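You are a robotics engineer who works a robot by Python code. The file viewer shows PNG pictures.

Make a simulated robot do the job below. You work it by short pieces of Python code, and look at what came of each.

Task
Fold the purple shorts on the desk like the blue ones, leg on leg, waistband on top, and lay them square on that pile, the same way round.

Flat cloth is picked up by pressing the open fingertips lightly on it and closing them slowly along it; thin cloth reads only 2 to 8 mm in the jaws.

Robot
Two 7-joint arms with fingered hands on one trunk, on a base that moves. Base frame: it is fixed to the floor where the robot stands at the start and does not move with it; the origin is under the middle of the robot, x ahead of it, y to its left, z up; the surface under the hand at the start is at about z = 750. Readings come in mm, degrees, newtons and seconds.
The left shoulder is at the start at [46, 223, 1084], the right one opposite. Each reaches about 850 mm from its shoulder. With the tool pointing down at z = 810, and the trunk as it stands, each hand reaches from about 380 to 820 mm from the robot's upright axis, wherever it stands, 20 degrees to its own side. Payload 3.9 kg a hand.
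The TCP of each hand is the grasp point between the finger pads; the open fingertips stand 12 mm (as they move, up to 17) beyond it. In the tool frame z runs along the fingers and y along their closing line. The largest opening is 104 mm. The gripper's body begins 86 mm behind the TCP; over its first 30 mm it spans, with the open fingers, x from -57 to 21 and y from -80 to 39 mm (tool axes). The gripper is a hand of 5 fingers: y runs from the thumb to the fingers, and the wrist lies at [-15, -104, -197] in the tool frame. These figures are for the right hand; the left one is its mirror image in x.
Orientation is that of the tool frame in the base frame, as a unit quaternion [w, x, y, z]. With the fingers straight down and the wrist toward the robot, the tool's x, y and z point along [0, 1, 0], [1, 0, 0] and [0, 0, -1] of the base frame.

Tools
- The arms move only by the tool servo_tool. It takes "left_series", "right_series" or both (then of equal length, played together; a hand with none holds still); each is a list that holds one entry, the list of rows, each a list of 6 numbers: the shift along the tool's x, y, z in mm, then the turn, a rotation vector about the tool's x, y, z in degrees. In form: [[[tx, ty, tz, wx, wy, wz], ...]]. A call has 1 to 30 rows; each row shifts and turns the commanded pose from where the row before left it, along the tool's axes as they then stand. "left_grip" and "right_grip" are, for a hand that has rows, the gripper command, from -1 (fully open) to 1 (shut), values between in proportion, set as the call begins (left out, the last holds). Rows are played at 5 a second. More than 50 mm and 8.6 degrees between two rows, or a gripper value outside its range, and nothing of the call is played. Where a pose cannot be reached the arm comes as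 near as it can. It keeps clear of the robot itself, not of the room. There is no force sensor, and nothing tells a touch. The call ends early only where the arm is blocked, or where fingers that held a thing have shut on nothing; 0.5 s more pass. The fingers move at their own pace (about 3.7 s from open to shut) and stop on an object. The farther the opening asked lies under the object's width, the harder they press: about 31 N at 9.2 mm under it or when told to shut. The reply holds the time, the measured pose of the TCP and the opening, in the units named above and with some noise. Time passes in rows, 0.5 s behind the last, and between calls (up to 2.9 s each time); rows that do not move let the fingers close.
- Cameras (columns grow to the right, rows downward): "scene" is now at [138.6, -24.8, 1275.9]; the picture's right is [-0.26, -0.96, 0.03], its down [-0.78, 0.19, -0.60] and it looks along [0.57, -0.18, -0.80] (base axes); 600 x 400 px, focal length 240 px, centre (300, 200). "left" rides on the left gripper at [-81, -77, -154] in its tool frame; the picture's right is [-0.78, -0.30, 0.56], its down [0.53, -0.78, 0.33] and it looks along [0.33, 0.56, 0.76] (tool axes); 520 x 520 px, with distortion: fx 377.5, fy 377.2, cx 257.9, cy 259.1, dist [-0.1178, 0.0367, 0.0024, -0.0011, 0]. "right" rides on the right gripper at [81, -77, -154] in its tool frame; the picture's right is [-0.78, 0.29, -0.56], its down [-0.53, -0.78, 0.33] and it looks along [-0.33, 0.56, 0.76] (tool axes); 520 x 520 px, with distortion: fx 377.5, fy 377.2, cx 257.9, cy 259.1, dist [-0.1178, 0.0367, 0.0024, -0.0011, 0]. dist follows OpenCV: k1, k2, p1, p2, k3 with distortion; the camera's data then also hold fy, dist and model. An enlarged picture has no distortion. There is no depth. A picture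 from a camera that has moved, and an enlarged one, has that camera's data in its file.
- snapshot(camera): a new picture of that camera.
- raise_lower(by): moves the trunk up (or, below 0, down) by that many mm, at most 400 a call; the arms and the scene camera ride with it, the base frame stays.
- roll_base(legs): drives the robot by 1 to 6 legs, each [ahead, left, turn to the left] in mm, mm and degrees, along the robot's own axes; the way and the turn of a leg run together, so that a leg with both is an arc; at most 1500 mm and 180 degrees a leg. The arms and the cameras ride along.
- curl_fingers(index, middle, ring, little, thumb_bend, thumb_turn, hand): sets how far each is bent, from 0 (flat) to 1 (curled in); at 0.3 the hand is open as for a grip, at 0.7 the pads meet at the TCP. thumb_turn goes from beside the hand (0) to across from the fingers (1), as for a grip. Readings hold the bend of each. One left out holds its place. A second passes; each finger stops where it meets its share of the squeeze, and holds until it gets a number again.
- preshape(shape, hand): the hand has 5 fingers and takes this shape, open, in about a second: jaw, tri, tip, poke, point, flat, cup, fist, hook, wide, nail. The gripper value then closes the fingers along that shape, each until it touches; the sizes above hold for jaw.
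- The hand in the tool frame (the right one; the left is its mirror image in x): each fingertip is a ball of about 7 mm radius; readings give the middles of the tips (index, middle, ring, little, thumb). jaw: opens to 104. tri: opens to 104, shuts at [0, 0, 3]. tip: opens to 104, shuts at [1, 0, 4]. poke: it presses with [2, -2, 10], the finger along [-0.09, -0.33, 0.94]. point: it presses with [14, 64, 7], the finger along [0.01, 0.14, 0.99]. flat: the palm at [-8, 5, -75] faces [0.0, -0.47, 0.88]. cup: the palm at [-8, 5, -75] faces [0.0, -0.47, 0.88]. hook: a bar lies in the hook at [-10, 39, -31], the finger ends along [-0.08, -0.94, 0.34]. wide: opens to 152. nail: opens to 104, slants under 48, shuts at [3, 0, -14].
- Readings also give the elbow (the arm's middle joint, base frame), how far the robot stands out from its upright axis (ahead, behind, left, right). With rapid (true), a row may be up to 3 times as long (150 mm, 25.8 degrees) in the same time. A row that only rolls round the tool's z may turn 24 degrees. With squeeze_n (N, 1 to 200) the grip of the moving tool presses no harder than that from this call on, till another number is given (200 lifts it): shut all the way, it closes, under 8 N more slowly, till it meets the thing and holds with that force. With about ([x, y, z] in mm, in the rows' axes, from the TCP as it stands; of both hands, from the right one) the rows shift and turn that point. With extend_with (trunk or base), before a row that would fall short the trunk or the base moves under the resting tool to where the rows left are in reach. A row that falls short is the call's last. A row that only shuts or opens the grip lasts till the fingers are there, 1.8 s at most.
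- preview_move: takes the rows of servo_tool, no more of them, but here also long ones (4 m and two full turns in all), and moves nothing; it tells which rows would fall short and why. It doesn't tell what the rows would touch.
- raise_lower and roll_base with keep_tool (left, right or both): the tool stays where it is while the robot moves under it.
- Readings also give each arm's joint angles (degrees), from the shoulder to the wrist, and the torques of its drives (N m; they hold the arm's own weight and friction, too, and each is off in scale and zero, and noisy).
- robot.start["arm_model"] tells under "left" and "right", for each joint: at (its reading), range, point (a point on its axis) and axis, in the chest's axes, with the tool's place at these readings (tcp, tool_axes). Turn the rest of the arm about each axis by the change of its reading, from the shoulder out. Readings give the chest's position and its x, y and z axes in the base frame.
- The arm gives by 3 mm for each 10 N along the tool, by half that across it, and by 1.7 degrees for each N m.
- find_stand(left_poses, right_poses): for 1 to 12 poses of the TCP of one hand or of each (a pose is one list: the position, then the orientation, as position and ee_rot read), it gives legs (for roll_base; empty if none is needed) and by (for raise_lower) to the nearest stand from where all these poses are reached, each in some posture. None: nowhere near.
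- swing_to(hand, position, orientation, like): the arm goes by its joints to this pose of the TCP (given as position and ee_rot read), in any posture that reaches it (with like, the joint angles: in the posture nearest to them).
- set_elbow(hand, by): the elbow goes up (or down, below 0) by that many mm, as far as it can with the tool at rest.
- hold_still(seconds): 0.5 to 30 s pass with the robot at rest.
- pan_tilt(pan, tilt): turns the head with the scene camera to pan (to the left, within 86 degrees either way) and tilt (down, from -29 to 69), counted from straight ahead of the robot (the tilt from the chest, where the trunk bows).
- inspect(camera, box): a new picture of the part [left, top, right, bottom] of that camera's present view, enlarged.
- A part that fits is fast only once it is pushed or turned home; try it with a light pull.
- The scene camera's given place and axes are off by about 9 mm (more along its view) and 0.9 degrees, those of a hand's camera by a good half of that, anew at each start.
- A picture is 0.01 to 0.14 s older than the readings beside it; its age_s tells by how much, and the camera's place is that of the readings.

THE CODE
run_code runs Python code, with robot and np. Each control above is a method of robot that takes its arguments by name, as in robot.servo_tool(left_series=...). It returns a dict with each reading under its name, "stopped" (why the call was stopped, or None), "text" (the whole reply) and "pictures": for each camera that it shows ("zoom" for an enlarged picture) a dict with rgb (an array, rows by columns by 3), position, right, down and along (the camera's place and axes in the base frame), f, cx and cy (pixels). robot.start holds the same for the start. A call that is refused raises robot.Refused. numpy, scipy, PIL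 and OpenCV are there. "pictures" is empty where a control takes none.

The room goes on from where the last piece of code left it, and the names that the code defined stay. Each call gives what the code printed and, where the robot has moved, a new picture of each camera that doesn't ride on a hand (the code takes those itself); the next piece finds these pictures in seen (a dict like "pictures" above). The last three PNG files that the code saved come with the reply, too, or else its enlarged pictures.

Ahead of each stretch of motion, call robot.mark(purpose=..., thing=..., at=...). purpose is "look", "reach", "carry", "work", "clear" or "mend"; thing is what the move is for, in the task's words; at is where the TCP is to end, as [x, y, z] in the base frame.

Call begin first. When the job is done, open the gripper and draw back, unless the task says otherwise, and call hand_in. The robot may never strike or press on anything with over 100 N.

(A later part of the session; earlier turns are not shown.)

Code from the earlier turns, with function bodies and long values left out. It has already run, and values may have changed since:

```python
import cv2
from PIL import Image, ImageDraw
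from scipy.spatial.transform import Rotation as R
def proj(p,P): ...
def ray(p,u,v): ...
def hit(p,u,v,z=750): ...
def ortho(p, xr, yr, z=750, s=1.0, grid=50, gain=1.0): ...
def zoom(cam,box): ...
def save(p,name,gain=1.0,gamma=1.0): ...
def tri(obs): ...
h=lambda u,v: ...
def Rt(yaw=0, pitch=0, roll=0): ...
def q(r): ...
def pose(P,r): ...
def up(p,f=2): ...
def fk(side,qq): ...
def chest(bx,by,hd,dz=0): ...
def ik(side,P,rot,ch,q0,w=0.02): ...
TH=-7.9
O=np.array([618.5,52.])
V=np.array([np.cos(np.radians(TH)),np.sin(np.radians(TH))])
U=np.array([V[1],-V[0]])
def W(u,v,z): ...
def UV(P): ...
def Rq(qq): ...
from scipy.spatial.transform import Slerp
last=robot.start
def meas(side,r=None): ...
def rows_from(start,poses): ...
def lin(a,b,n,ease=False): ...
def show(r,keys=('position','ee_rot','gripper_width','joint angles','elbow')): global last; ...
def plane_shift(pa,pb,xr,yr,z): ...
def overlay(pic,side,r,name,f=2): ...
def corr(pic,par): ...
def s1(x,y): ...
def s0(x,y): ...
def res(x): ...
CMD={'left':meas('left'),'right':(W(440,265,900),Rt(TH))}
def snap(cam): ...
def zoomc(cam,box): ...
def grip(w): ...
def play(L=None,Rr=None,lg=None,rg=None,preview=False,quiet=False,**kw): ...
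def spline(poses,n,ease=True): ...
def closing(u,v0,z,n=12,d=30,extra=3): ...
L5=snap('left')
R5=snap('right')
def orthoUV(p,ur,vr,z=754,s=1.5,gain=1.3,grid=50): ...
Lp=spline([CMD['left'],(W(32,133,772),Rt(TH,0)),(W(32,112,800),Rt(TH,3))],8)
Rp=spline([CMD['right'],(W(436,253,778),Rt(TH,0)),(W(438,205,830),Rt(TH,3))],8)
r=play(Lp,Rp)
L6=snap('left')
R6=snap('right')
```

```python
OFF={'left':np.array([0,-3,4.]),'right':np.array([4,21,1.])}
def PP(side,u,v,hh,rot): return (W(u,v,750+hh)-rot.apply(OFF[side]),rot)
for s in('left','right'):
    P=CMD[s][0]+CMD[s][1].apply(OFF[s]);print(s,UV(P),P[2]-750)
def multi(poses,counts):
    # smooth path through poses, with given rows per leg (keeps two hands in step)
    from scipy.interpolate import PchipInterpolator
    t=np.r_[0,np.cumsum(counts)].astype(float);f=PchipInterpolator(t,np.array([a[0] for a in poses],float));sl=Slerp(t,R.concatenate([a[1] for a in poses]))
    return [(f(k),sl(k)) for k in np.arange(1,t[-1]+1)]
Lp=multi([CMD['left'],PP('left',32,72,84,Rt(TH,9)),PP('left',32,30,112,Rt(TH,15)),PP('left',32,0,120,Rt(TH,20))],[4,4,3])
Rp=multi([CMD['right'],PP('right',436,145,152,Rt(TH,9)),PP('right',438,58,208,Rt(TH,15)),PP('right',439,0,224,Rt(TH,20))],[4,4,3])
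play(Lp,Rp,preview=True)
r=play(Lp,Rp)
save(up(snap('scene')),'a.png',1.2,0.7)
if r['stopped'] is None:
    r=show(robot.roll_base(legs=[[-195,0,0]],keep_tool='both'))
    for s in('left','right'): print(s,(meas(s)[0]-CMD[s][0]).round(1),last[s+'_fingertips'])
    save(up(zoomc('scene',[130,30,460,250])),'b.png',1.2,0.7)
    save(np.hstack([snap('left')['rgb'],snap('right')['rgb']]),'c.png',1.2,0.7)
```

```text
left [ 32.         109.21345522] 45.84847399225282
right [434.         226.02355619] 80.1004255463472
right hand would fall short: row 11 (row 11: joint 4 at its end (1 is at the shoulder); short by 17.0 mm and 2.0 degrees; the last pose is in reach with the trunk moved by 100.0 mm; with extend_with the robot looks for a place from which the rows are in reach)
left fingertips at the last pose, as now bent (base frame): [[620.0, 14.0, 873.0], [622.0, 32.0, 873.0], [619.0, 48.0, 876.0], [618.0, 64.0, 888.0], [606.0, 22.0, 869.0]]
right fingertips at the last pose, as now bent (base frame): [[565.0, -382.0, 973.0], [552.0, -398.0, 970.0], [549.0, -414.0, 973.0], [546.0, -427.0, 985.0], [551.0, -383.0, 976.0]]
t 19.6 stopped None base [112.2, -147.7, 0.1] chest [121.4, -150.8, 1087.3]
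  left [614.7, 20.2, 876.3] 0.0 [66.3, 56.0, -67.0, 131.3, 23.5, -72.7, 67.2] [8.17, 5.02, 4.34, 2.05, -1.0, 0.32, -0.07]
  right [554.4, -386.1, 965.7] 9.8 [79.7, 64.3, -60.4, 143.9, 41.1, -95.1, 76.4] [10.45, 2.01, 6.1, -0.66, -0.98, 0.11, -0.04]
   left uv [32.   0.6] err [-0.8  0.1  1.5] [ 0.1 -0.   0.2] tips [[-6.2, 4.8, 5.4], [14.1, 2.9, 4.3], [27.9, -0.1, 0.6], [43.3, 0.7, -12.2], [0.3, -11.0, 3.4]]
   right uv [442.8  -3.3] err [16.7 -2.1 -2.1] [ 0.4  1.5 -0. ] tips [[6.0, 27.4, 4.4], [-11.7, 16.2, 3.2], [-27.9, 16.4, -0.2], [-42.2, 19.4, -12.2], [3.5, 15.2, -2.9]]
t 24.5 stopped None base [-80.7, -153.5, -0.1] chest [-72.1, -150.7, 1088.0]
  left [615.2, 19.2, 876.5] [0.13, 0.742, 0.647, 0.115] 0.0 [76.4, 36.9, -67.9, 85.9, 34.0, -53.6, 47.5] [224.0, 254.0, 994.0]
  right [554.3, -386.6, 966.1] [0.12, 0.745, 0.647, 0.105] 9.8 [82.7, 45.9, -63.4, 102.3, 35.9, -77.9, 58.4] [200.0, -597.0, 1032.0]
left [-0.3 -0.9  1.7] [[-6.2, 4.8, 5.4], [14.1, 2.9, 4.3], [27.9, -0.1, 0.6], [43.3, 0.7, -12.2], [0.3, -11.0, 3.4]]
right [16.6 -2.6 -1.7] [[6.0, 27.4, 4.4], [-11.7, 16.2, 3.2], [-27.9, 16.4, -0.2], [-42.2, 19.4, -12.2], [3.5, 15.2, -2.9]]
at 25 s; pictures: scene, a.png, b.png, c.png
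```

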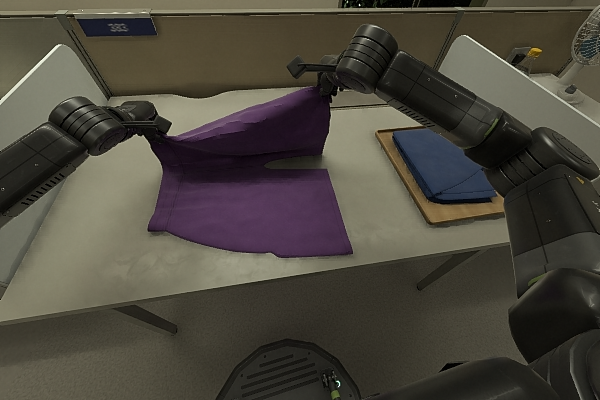

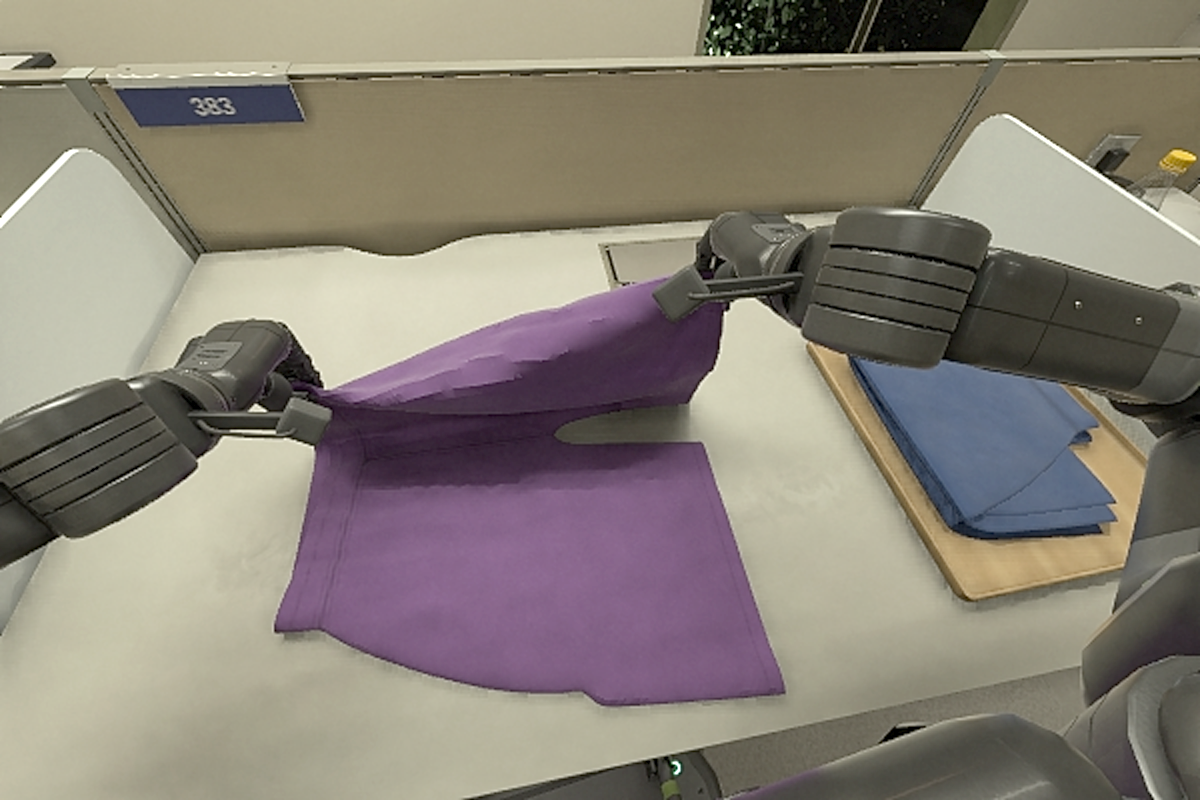

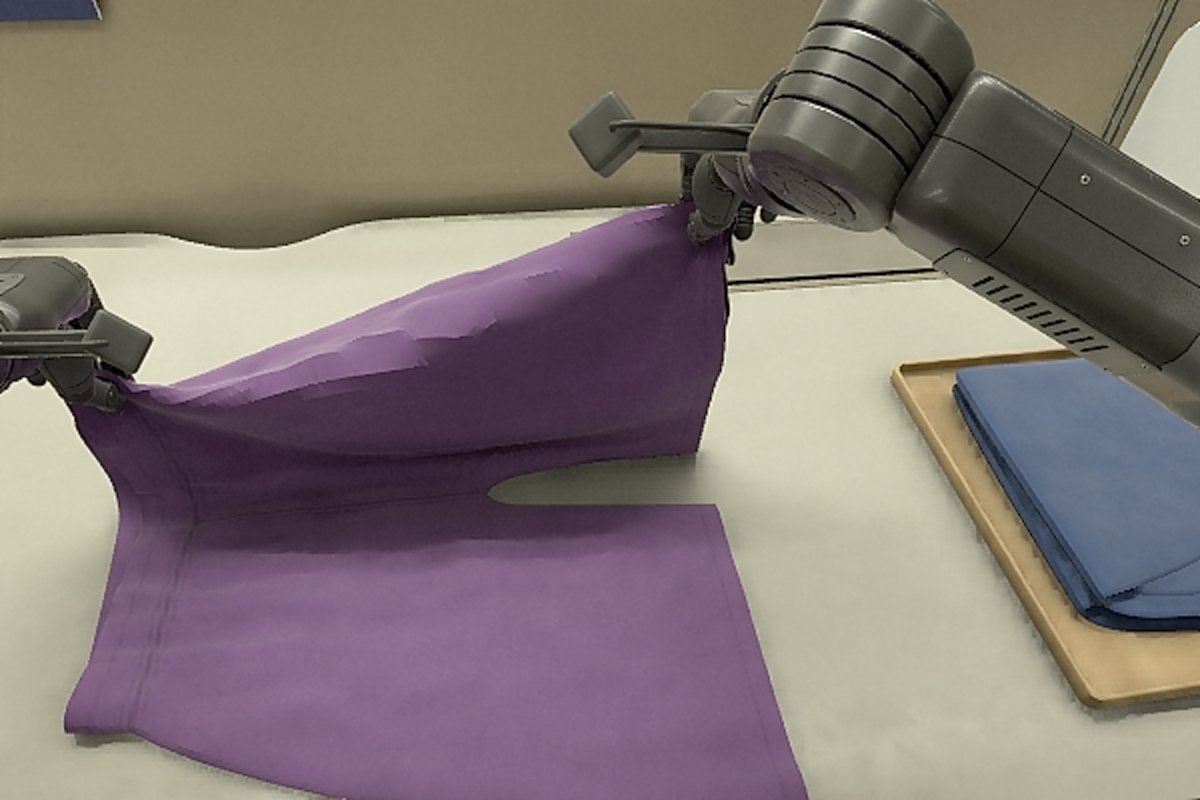

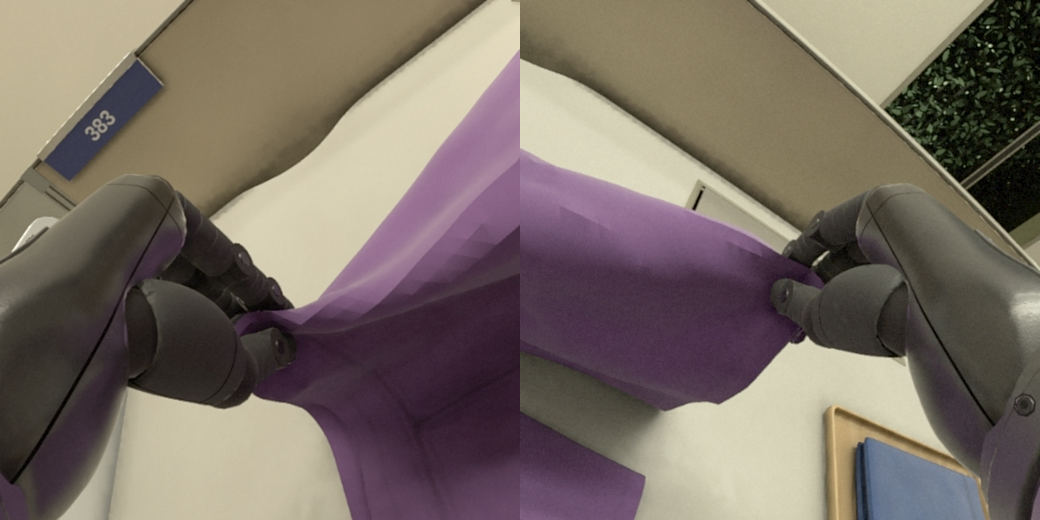

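```python
CMD={s:meas(s) for s in('left','right')};CMD['left']=(CMD['left'][0]-[0,0,1.5],CMD['left'][1])
Z7=zoomc('scene',[130,30,460,250]);L7=snap('left');R7=snap('right')
for n,a,b in[('innercorner',(697,452),(144,409)),('nearin',(718,505),(125,476)),('kink',(709,402),(199,403)),('kink2',(723,355),(230,387))]:
    X,e=tri([(Z7,*h(*a)),(R7,*b)]);print(n,X,e,UV(X).round(),hit(Z7,*h(*a),754).round())
for n,a,b in[('junction',(195,521),(424,428)),('waistkink',(118,487),(303,406))]:
    X,e=tri([(Z7,*h(*a)),(L7,*b)]);print(n,X,e,UV(X).round())
save(up(zoomc('scene',[280,60,370,180])),'a.png',1.4,0.6)
save(up(zoomc('scene',[120,105,270,205])),'b.png',1.4,0.6)
orthoUV(zoomc('scene',[120,80,400,280]),(-80,560),(-360,200)).save('c.png')
```

```text
innercorner [ 585.2 -414.4  757.1] [0.6, 0.6] [467.  31.] [ 588. -415.  754.]
nearin [ 527.1 -413.8  749.4] [0.6, 0.6] [474. -27.] [ 523. -412.  754.]
kink [ 564.8 -417.3  834.9] [10.5, 10.5] [472.  11.] [ 650. -447.  754.]
kink2 [ 559.3 -417.3  882. ] [7.8, 7.8] [473.   6.] [ 714. -483.  754.]
junction [587.6  -2.4 764.1] [0.2, 0.2] [ 58. -23.]
waistkink [653.7  67.  752.6] [4.2, 4.2] [-20.  33.]
at 25 s; pictures: a.png, b.png, c.png
```

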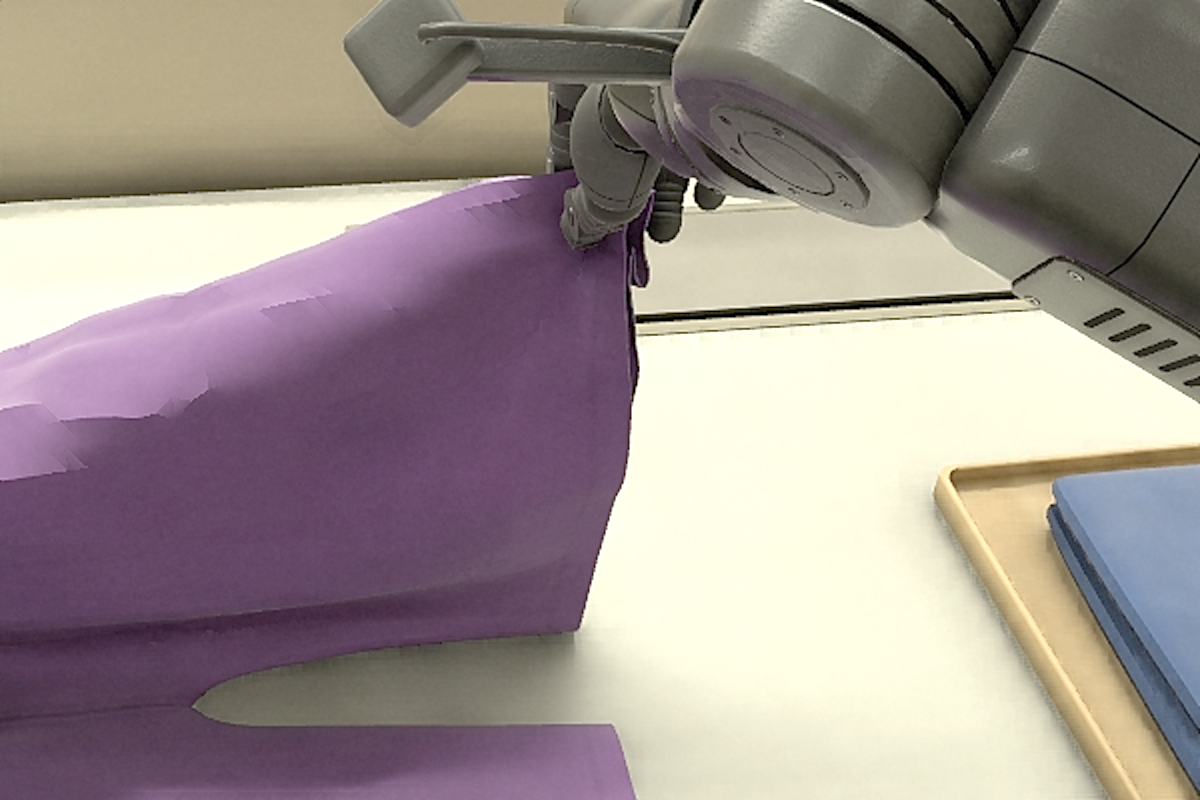

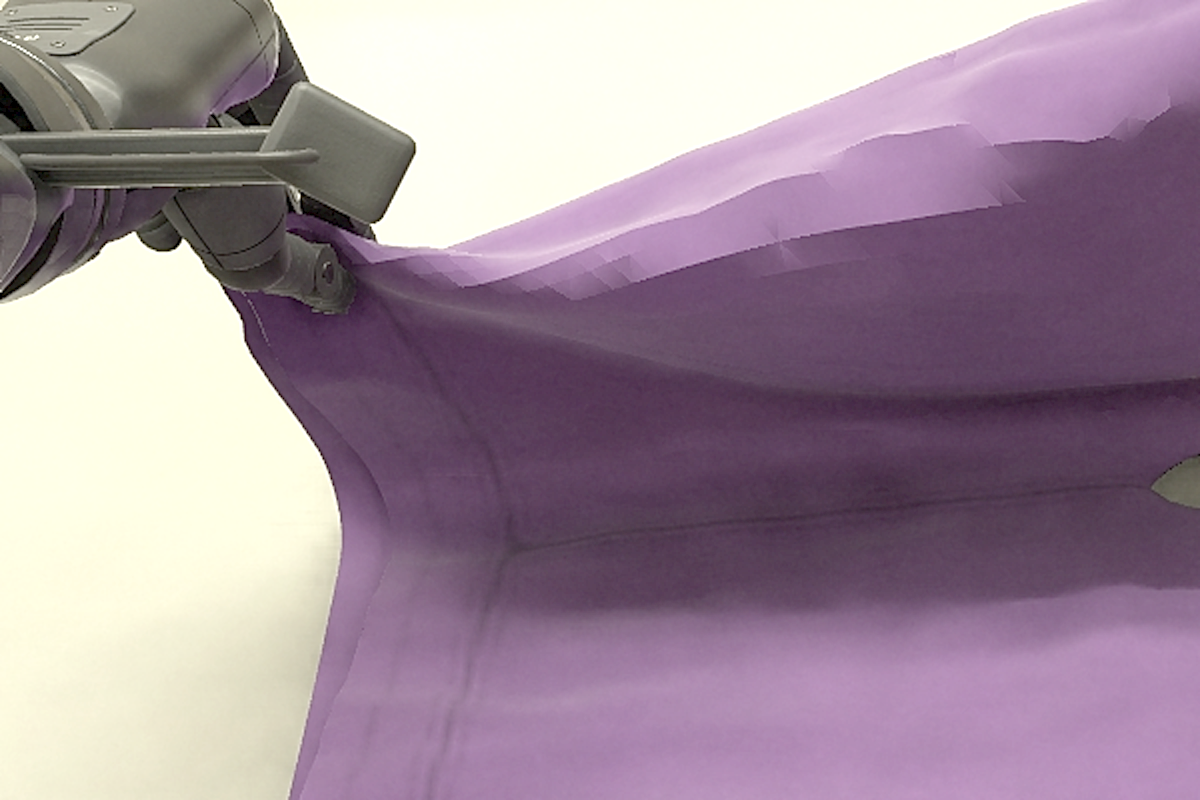

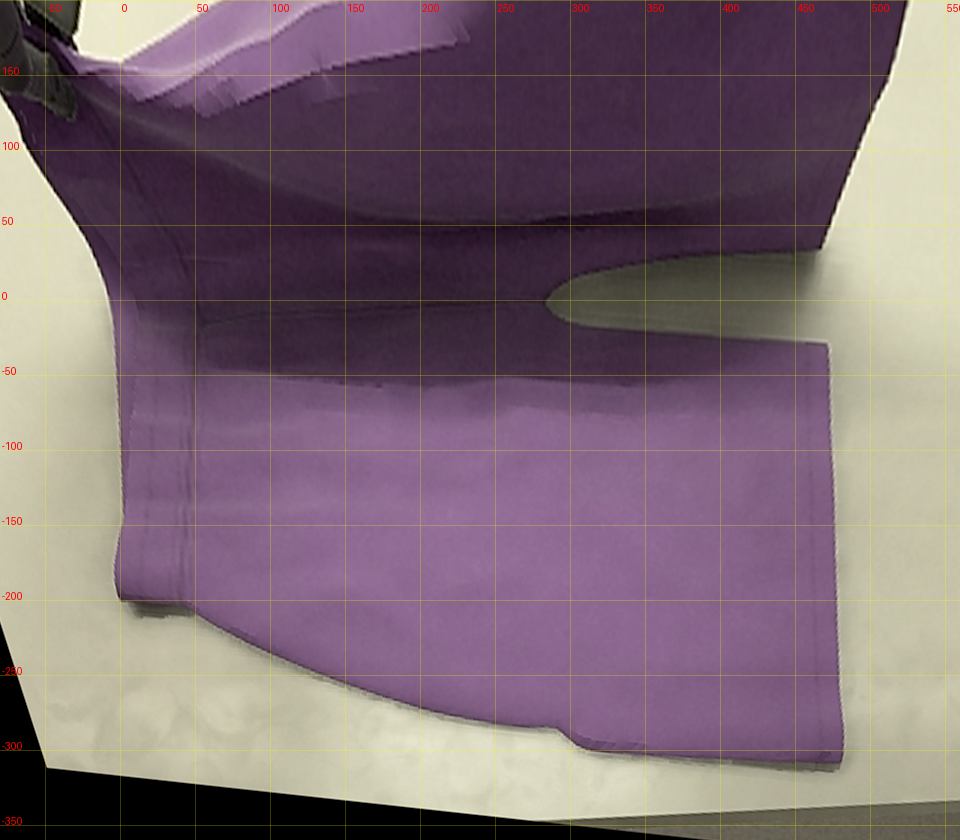

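```python
Lp=multi([CMD['left'],PP('left',32,-28,116,Rt(TH,24)),PP('left',32,-62,93,Rt(TH,30)),PP('left',32,-97,64,Rt(TH,35)),PP('left',32,-118,44,Rt(TH,38))],[4,4,4,4])
Rp=multi([CMD['right'],PP('right',440,-50,220,Rt(TH,24)),PP('right',441,-122,170,Rt(TH,30)),PP('right',442,-192,104,Rt(TH,35)),PP('right',442,-236,54,Rt(TH,38))],[4,4,4,4])
r=play(Lp,Rp,preview=True)
if 'every row' in r['text']:
    r=play(Lp,Rp)
    Z8=zoomc('scene',[110,110,410,310]);save(up(Z8),'a.png',1.2,0.7)
    orthoUV(Z8,(-80,560),(-360,100),z=760).save('b.png')
    save(np.hstack([snap('left')['rgb'],snap('right')['rgb']]),'c.png',1.2,0.7)
```

```text
right hand would fall short: row 13 (row 13: joint 4 at its end (1 is at the shoulder); short by 19.0 mm and 1.0 degrees; another posture of the arm reaches the last pose; with extend_with the robot looks for a place from which the rows are in reach)
left fingertips at the last pose, as now bent (base frame): [[503.0, 30.0, 799.0], [504.0, 50.0, 798.0], [501.0, 65.0, 800.0], [497.0, 81.0, 811.0], [490.0, 38.0, 791.0]]
right fingertips at the last pose, as now bent (base frame): [[331.0, -352.0, 805.0], [319.0, -369.0, 799.0], [315.0, -385.0, 801.0], [309.0, -398.0, 812.0], [317.0, -353.0, 803.0]]
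at 25 s; pictures: scene
```

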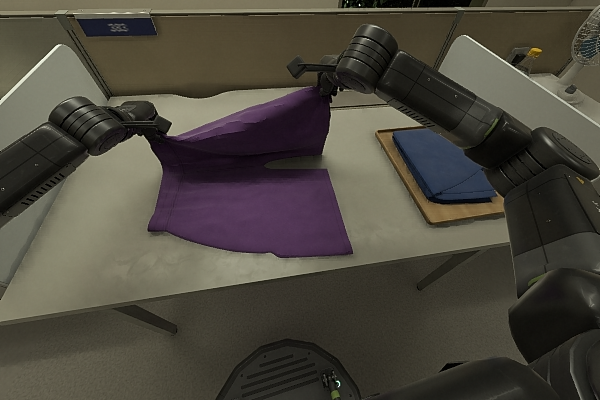

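```python
Lp=multi([CMD['left'],PP('left',32,-28,116,Rt(TH,27)),PP('left',32,-62,93,Rt(TH,34)),PP('left',32,-97,64,Rt(TH,40)),PP('left',32,-118,44,Rt(TH,42))],[4,4,4,4])
for yw,pe in((0,46),(5,46),(8,48),(12,50)):
    Rp=multi([CMD['right'],PP('right',440,-50,220,Rt(TH+yw*.3,30)),PP('right',441,-122,170,Rt(TH+yw*.7,40)),PP('right',442,-192,104,Rt(TH+yw,pe)),PP('right',442,-236,54,Rt(TH+yw,pe))],[4,4,4,4])
    r=robot.preview_move(left_series=[rows_from(CMD['left'],Lp)],right_series=[rows_from(CMD['right'],Rp)]);print(yw,pe,r['text'].split('\n')[0])
    if 'every row' in r['text']: break
if 'every row' in r['text']:
    r=play(Lp,Rp)
    Z8=zoomc('scene',[110,110,410,310]);save(up(Z8),'a.png',1.2,0.7)
    orthoUV(Z8,(-80,560),(-360,100),z=760).save('b.png')
    save(np.hstack([snap('left')['rgb'],snap('right')['rgb']]),'c.png',1.2,0.7)
```

```text
0 46 every row is in reach
t 28.8 stopped None base [-80.5, -153.5, -0.1] chest [-73.9, -150.4, 1088.2]
  left [496.3, 37.0, 800.6] 0.0 [40.7, 50.3, -59.2, 112.3, -23.7, -45.7, 82.8] [8.27, 7.85, 4.55, 2.74, -0.98, -0.33, -0.17]
  right [307.9, -354.4, 789.0] 9.8 [37.3, 56.5, -91.2, 137.5, -52.9, -92.8, 98.4] [6.35, 6.3, 3.85, 4.25, -0.96, -0.66, -0.03]
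   left uv [  31.7 -119. ] err [-0.5  0.4  1.6] [-0.  -0.  -0.2] tips [[-6.6, 5.5, 5.1], [14.1, 2.9, 4.3], [27.9, -0.1, 0.6], [43.3, 0.7, -12.2], [-0.7, -10.5, 3.2]]
   right uv [ 445.2 -251.8] err [-0.4  0.8 -0.6] [-0.2  0.3  0.2] tips [[6.0, 27.4, 4.4], [-11.7, 16.2, 3.2], [-27.9, 16.4, -0.2], [-42.2, 19.4, -12.2], [3.5, 15.2, -2.9]]
at 29 s; pictures: scene, a.png, b.png, c.png
```

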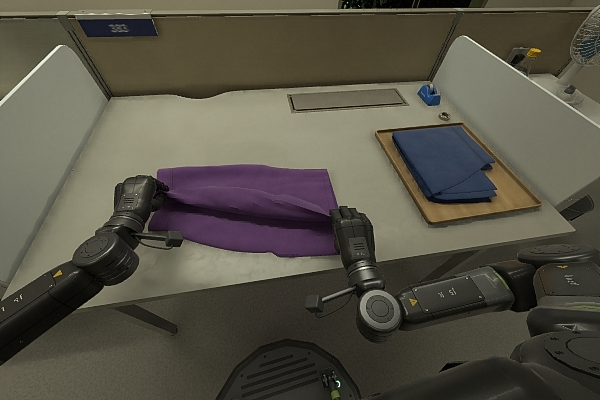

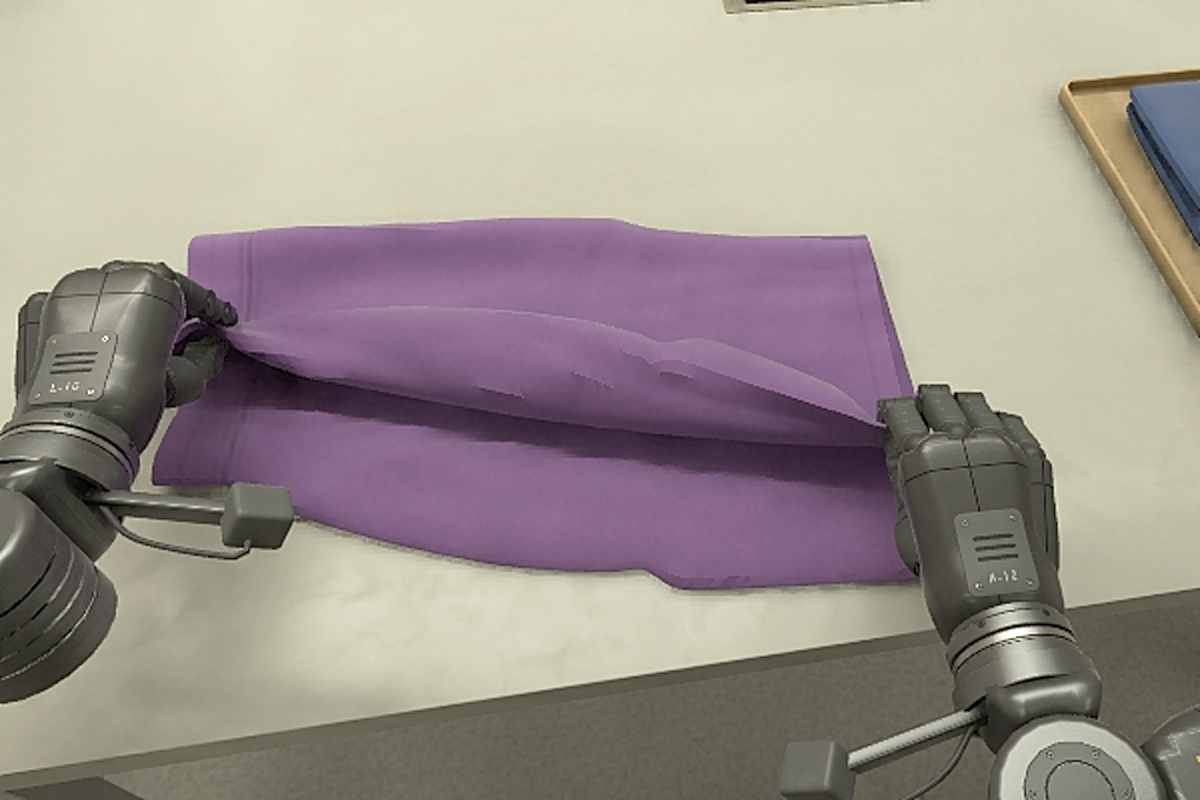

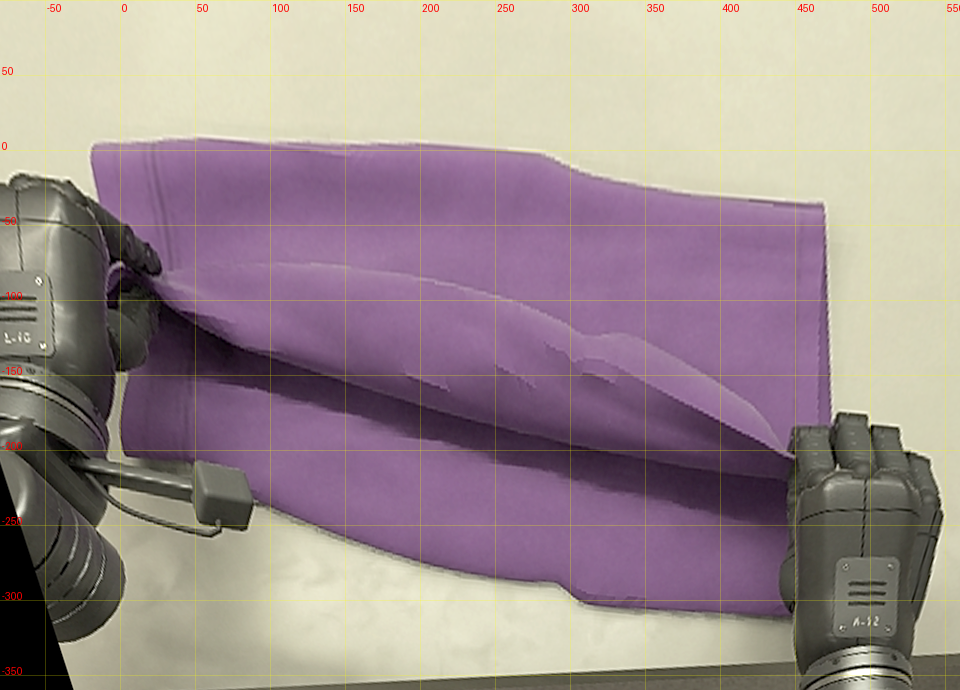

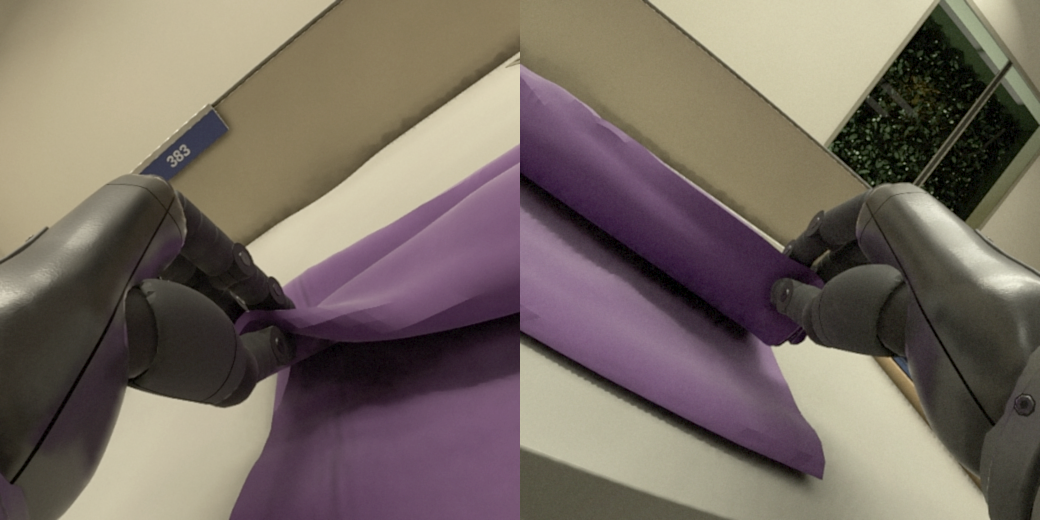

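```python
Lp=multi([CMD['left'],PP('left',36,-124,34,Rt(TH,28))],[4])
Rp=multi([CMD['right'],PP('right',446,-244,38,Rt(TH,32))],[4])
r=play(Lp,Rp,preview=True)
if 'every row' in r['text']:
    r=play(Lp,Rp)
    Lp=multi([CMD['left'],(CMD['left'][0]+[0,0,6],CMD['left'][1])],[8])
    Rp=multi([CMD['right'],(CMD['right'][0]+[5,0,12],CMD['right'][1])],[8])
    r=play(Lp,Rp,lg=grip(55),rg=grip(60))
    Z8=zoomc('scene',[110,110,410,310]);save(up(Z8),'a.png',1.2,0.7)
    save(up(snap('left')),'b.png',1.2,0.6);save(up(snap('right')),'c.png',1.2,0.6)
```

```text
every row is in reach
left fingertips at the last pose, as now bent (base frame): [[497.0, 26.0, 788.0], [498.0, 47.0, 787.0], [495.0, 62.0, 790.0], [494.0, 77.0, 801.0], [484.0, 34.0, 783.0]]
right fingertips at the last pose, as now bent (base frame): [[323.0, -355.0, 788.0], [311.0, -372.0, 783.0], [307.0, -387.0, 786.0], [301.0, -401.0, 797.0], [309.0, -356.0, 788.0]]
t 30.5 stopped None base [-80.5, -153.5, -0.1] chest [-73.3, -150.4, 1088.1]
  left [491.2, 33.6, 790.6] 0.0 [50.6, 50.7, -63.8, 112.9, 1.9, -51.9, 69.3] [8.75, 7.88, 4.58, 2.46, -1.02, -0.04, -0.18]
  right [297.4, -357.4, 777.5] 9.8 [39.5, 58.9, -86.4, 142.9, -33.5, -91.4, 94.7] [6.72, 7.55, 4.04, 3.79, -0.84, -0.57, -0.1]
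   left uv [  35.7 -123.6] err [-0.3  0.3  1.7] [-0.1  0.  -0.2] tips [[-6.6, 5.5, 5.1], [14.1, 2.9, 4.3], [27.9, -0.1, 0.6], [43.3, 0.7, -12.2], [-0.7, -10.5, 3.2]]
   right uv [ 449.6 -261.8] err [ 0.6  0.3 -0.2] [-0. -0. -0.] tips [[6.0, 27.4, 4.4], [-11.7, 16.2, 3.2], [-27.9, 16.4, -0.2], [-42.2, 19.4, -12.2], [3.5, 15.2, -2.9]]
t 32.7 stopped None base [-80.5, -153.5, -0.1] chest [-73.5, -150.5, 1088.1]
  left [492.0, 34.1, 797.0] 54.9 [51.2, 50.9, -63.6, 113.3, 3.0, -52.5, 68.6] [8.11, 5.47, 4.53, 3.55, -0.97, 0.61, 0.0]
  right [302.9, -357.4, 787.7] 60.2 [40.7, 58.9, -85.0, 143.8, -31.3, -91.7, 93.4] [6.12, 5.52, 3.85, 4.18, -1.1, -0.16, 0.05]
   left uv [  35.1 -122.8] err [0.5 0.8 2.1] [ 0.  -0.1 -0.2] tips [[-5.7, 34.7, 4.3], [10.1, 35.2, 3.8], [27.9, 35.9, -0.1], [41.5, 36.6, -12.3], [-0.3, -34.6, 2.9]]
   right uv [ 448.9 -256.3] err [ 1.1  0.3 -2. ] [-0.  -0.1 -0.2] tips [[6.1, 37.0, 4.3], [-11.2, 37.0, 3.9], [-28.5, 37.8, 0.5], [-41.9, 39.6, -12.3], [0.1, -37.9, 3.7]]
at 33 s; pictures: scene, a.png, b.png, c.png
```

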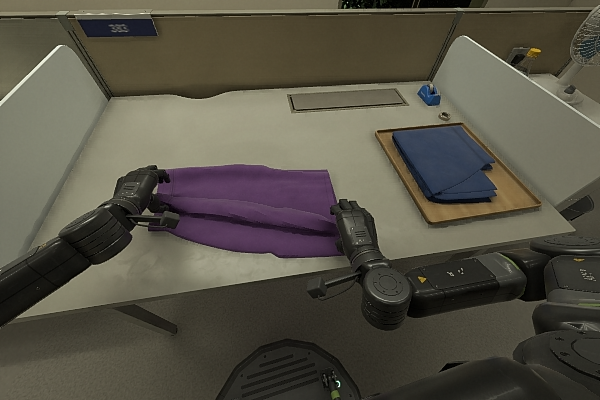

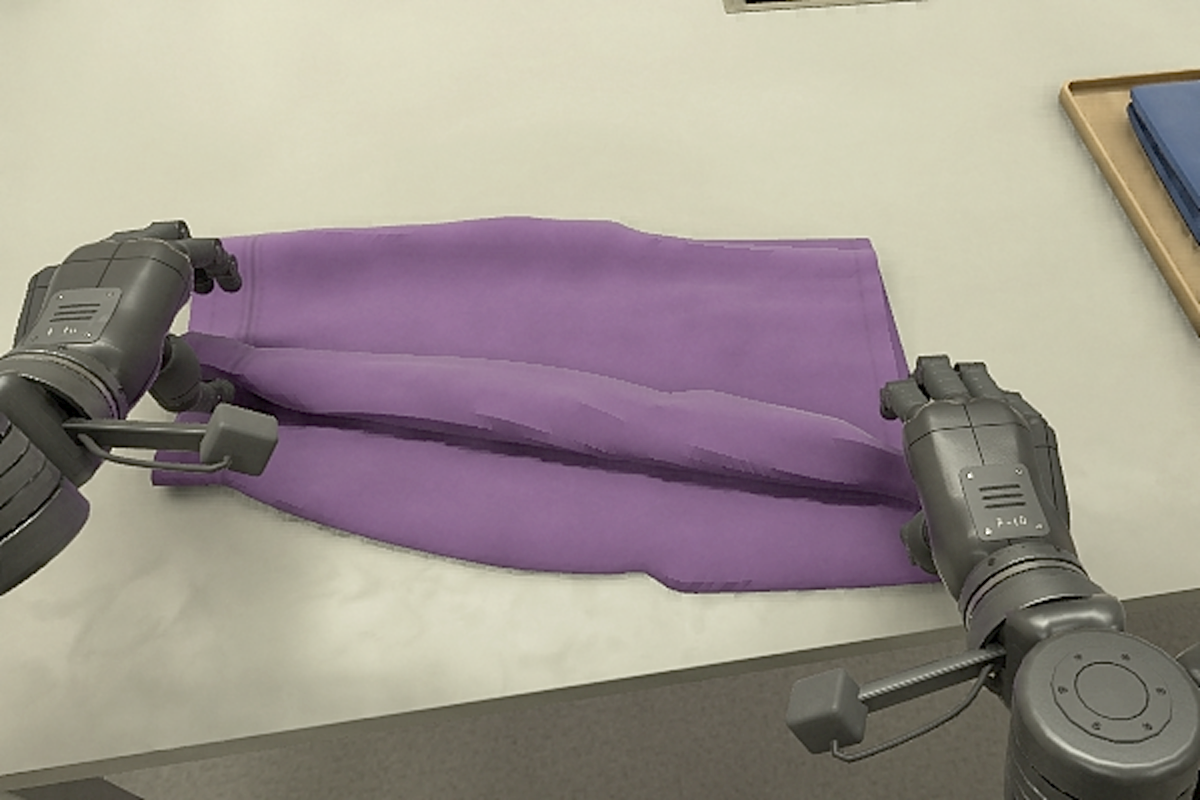

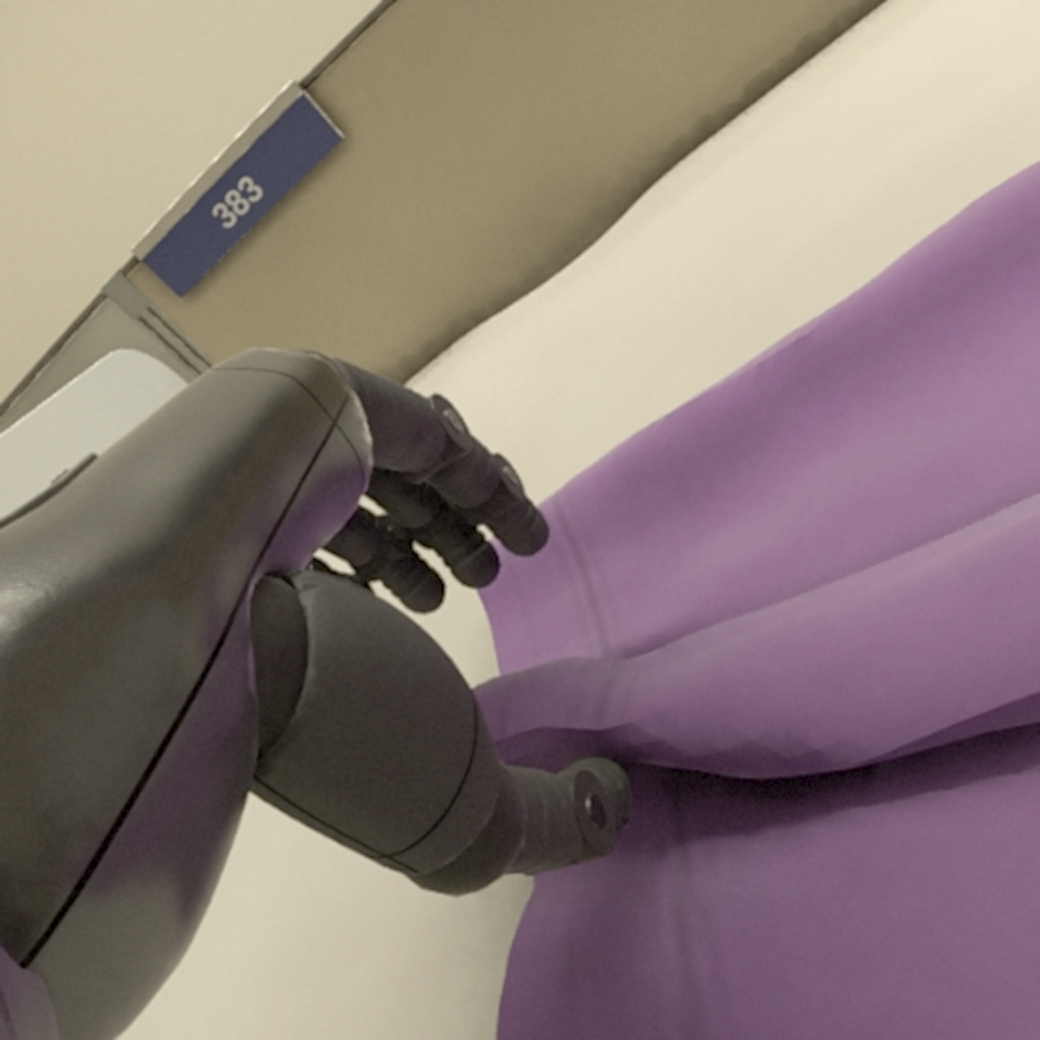

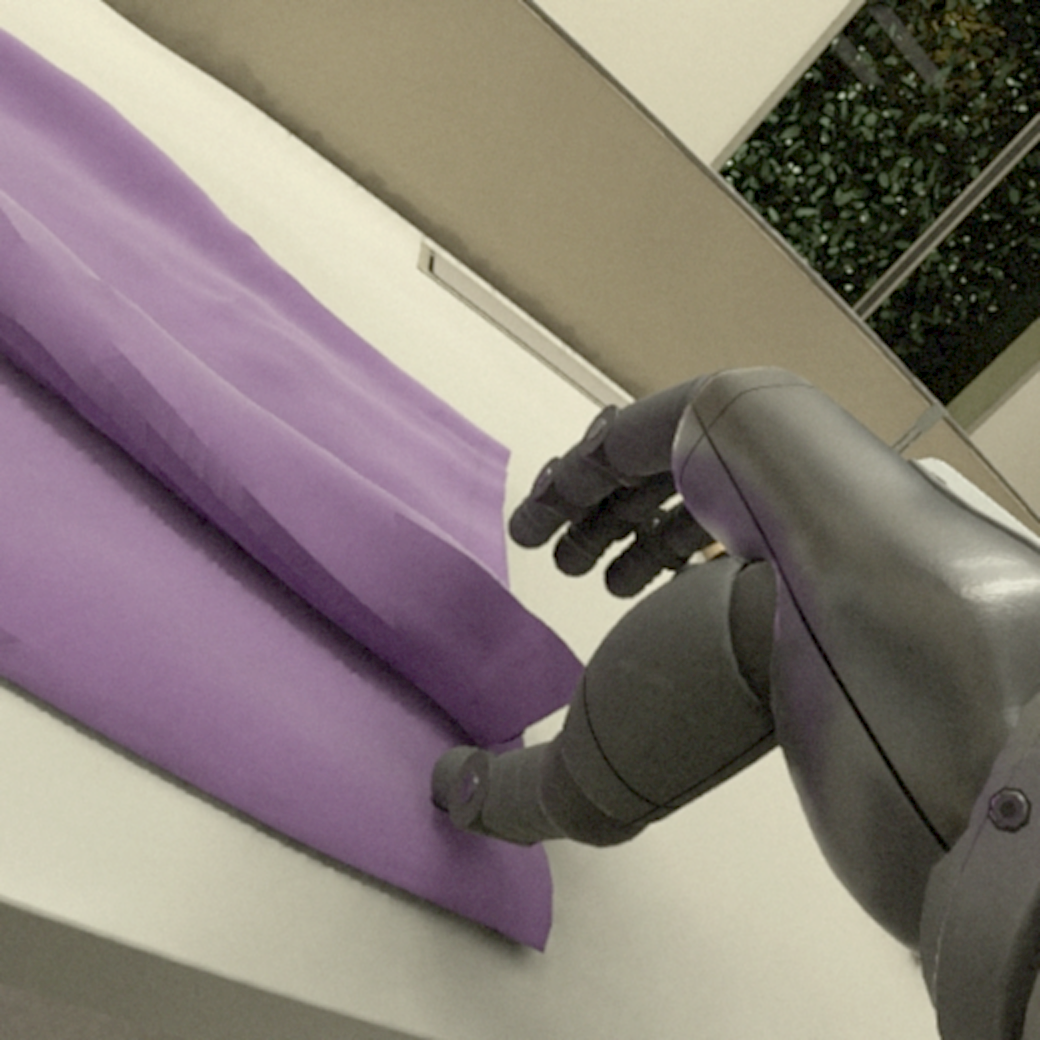

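```python
L8=snap('left');R8=snap('right')
def curve3d(pa,ptsa,pb,ptsb):
    B=np.array(ptsb,float);t=np.linspace(0,len(B)-1,200);Bd=np.c_[np.interp(t,range(len(B)),B[:,0]),np.interp(t,range(len(B)),B[:,1])]
    out=[]
    for a in ptsa:
        best=min((tri([(pa,*a),(pb,*b)]) for b in Bd),key=lambda x:x[1][0]);out.append(best)
        print(a,UV(best[0]).round(),round(best[0][2]-750),best[1])
    return out
edge=[h(*x) for x in[(215,337),(245,346),(320,350),(400,353),(480,358),(550,367),(620,381),(670,392),(715,392),(800,410),(870,435)]]
print('right');curve3d(Z8,edge[5:],R8,[h(*x) for x in[(0,190),(50,236),(100,280),(170,340),(250,403),(330,456),(400,503),(460,548),(510,590),(550,627),(580,662)]])
print('left');curve3d(Z8,edge[:5],L8,[h(*x) for x in[(478,688),(520,670),(580,656),(625,660),(680,636),(760,607),(850,575),(950,535),(1039,495)]])
orthoUV(zoomc('scene',[130,140,370,300]),(-80,560),(-360,100),z=765,s=2).save('a.png')
save(up(zoomc('right',[130,200,330,400])),'b.png',1.3,0.6)
```

```text
right
(274.75, 183.25) [ 239. -131.] 5 [4.5, 4.5]
(309.75, 190.25) [ 282. -155.] 12 [0.0, 0.0]
(334.75, 195.75) [ 313. -169.] 15 [0.3, 0.3]
(357.25, 195.75) [ 343. -169.] 11 [0.3, 0.3]
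(399.75, 204.75) [ 394. -196.] 23 [0.2, 0.2]
(434.75, 217.25) [ 432. -227.] 36 [0.0, 0.0]
left
(107.25, 168.25) [  32. -116.] 38 [0.1, 0.1]
(122.25, 172.75) [  47. -117.] 29 [0.1, 0.1]
(159.75, 174.75) [  89. -117.] 18 [0.1, 0.1]
(199.75, 176.25) [ 137. -114.] 7 [0.0, 0.0]
(239.75, 178.75) [171. -63.] -57 [8.8, 8.8]
at 33 s; pictures: a.png, b.png
```

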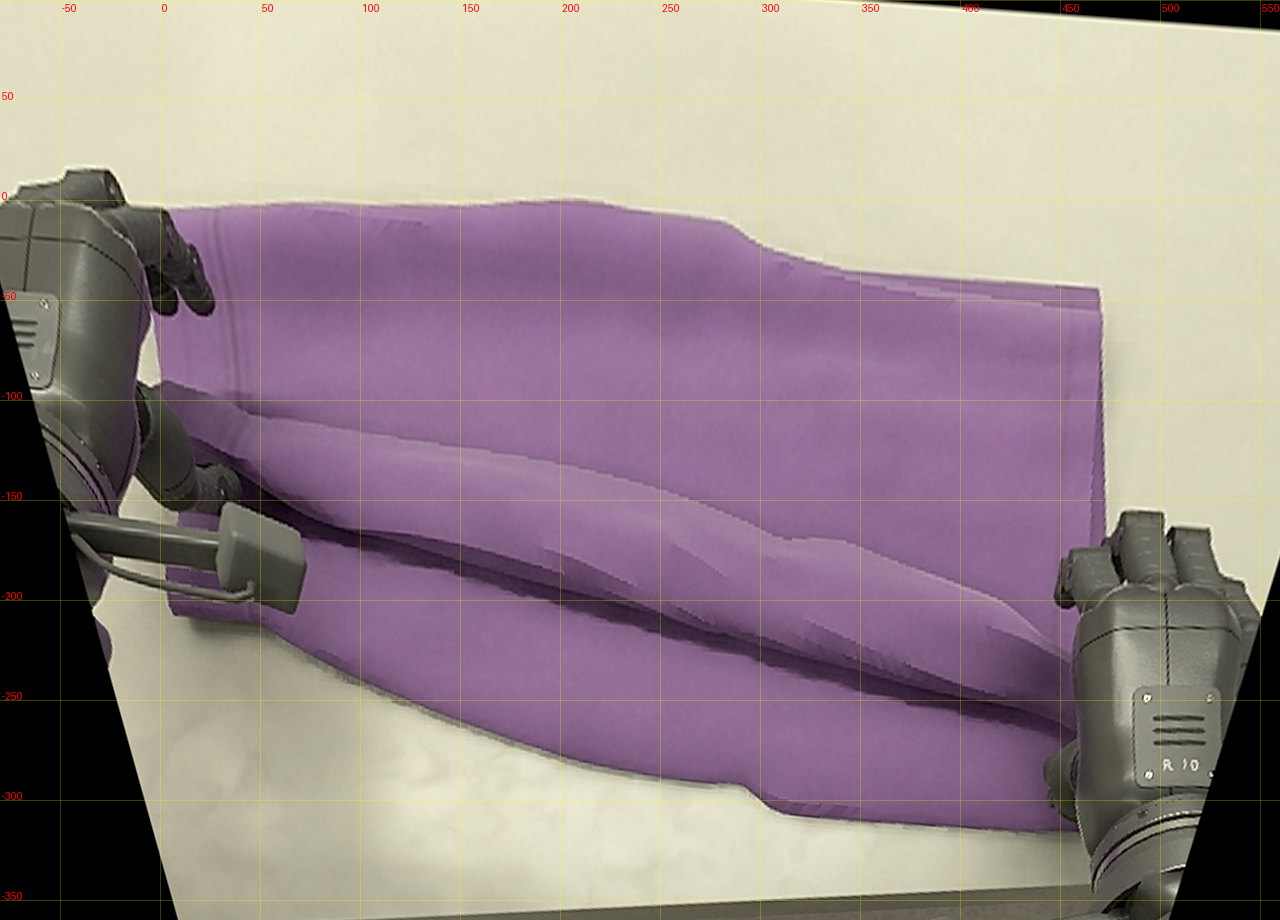

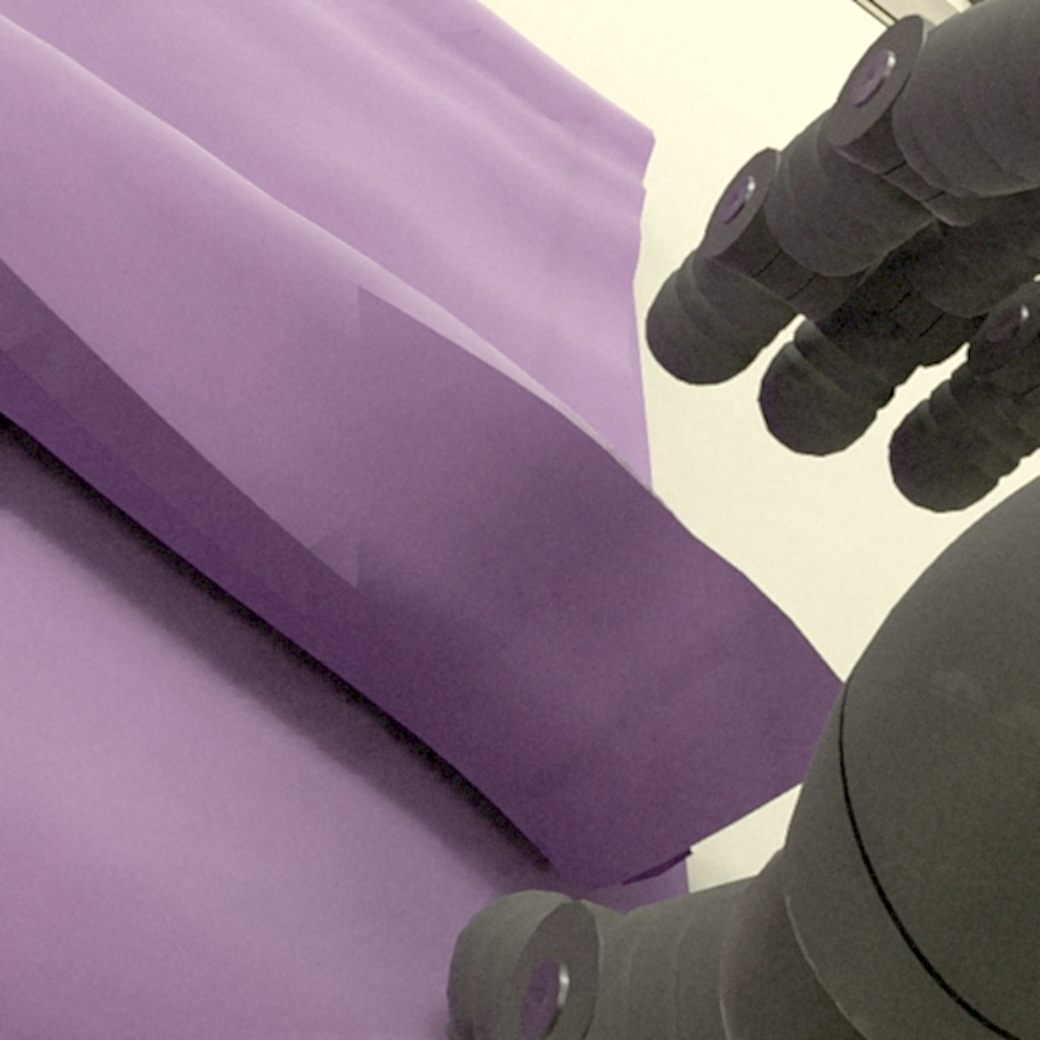

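```python
robot.mark(purpose='work',thing='brush the turned-back edge of the top leg flat',at=list(W(375,-344,775)))
r=show(robot.raise_lower(by=110,keep_tool='both'));print(r['chest axes'],r['trunk travel left (down, up)'])
def resync():
    for s in('left','right'):
        p_,r_=meas(s);CMD[s]=(p_-([0,0,1.5] if s=='left' else [0,0,0]),r_)
resync()
def TIP(u,v,hh,rot,w=104): return (W(u,v,750+hh)-rot.apply([0,w/2+7,3.5]),rot)
Lp=multi([CMD['left'],TIP(38,-82,48,Rt(TH,10)),TIP(42,-88,22,Rt(TH,-4))],[4,5])
Rp=multi([CMD['right'],TIP(438,-190,48,Rt(TH,12)),TIP(432,-192,20,Rt(TH,-4))],[4,5])
r=play(Lp,Rp,preview=True)
Lp2=multi([Lp[-1],TIP(48,-130,22,Rt(TH,-4)),TIP(80,-180,25,Rt(TH,-4)),TIP(115,-215,25,Rt(TH,-4))],[4,4,4])
Rp2=multi([Rp[-1],TIP(426,-232,20,Rt(TH,-4)),TIP(398,-266,23,Rt(TH,-4)),TIP(365,-287,23,Rt(TH,-4))],[4,4,4])
r=play(Lp+Lp2,Rp+Rp2,preview=True)
if 'every row' in r['text']:
    r=play(Lp,Rp,lg=-1,rg=-1)
    Z8=zoomc('scene',[110,130,410,330]);save(up(Z8),'a.png',1.2,0.7)
    save(up(snap('left')),'b.png',1.2,0.6);save(up(snap('right')),'c.png',1.2,0.6)
```

```text
t 33.1 stopped None base [-80.5, -153.5, -0.1] chest [-73.5, -150.5, 1088.1]
  left [492.0, 34.0, 797.0] [0.183, 0.733, 0.636, 0.159] 54.9 [51.2, 50.9, -63.6, 113.3, 3.0, -52.5, 68.6] [126.0, 315.0, 931.0]
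  right [302.8, -357.4, 787.6] [0.209, 0.726, 0.63, 0.181] 60.2 [40.6, 58.9, -85.0, 143.8, -31.3, -91.7, 93.4] [69.0, -644.0, 929.0]
[[0.9921, -0.0016, -0.1258], [0.0016, 1.0, 0.0001], [0.1258, -0.0002, 0.9921]] [-205.0, 187.0]
every row is in reach
left fingertips at the last pose, as now bent (base frame): [[501.0, 20.0, 774.0], [503.0, 37.0, 774.0], [506.0, 53.0, 778.0], [510.0, 67.0, 790.0], [432.0, 35.0, 780.0]]
right fingertips at the last pose, as now bent (base frame): [[348.0, -340.0, 771.0], [346.0, -357.0, 771.0], [345.0, -374.0, 775.0], [346.0, -388.0, 786.0], [274.0, -336.0, 777.0]]
right hand would fall short: row 14, 15, 16, 17, 19 (row 14: joint 4 at its end (1 is at the shoulder); short by 6.0 mm and 0.0 degrees; the last pose is in reach with the trunk moved by 50.0 mm; with extend_with the robot looks for a place from which the rows are in reach)
left fingertips at the last pose, as now bent (base frame): [[365.0, -35.0, 777.0], [367.0, -18.0, 777.0], [370.0, -2.0, 781.0], [375.0, 12.0, 793.0], [297.0, -20.0, 783.0]]
right fingertips at the last pose, as now bent (base frame): [[263.0, -261.0, 774.0], [261.0, -278.0, 774.0], [260.0, -295.0, 778.0], [261.0, -309.0, 789.0], [188.0, -257.0, 780.0]]
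at 33 s; pictures: scene
```

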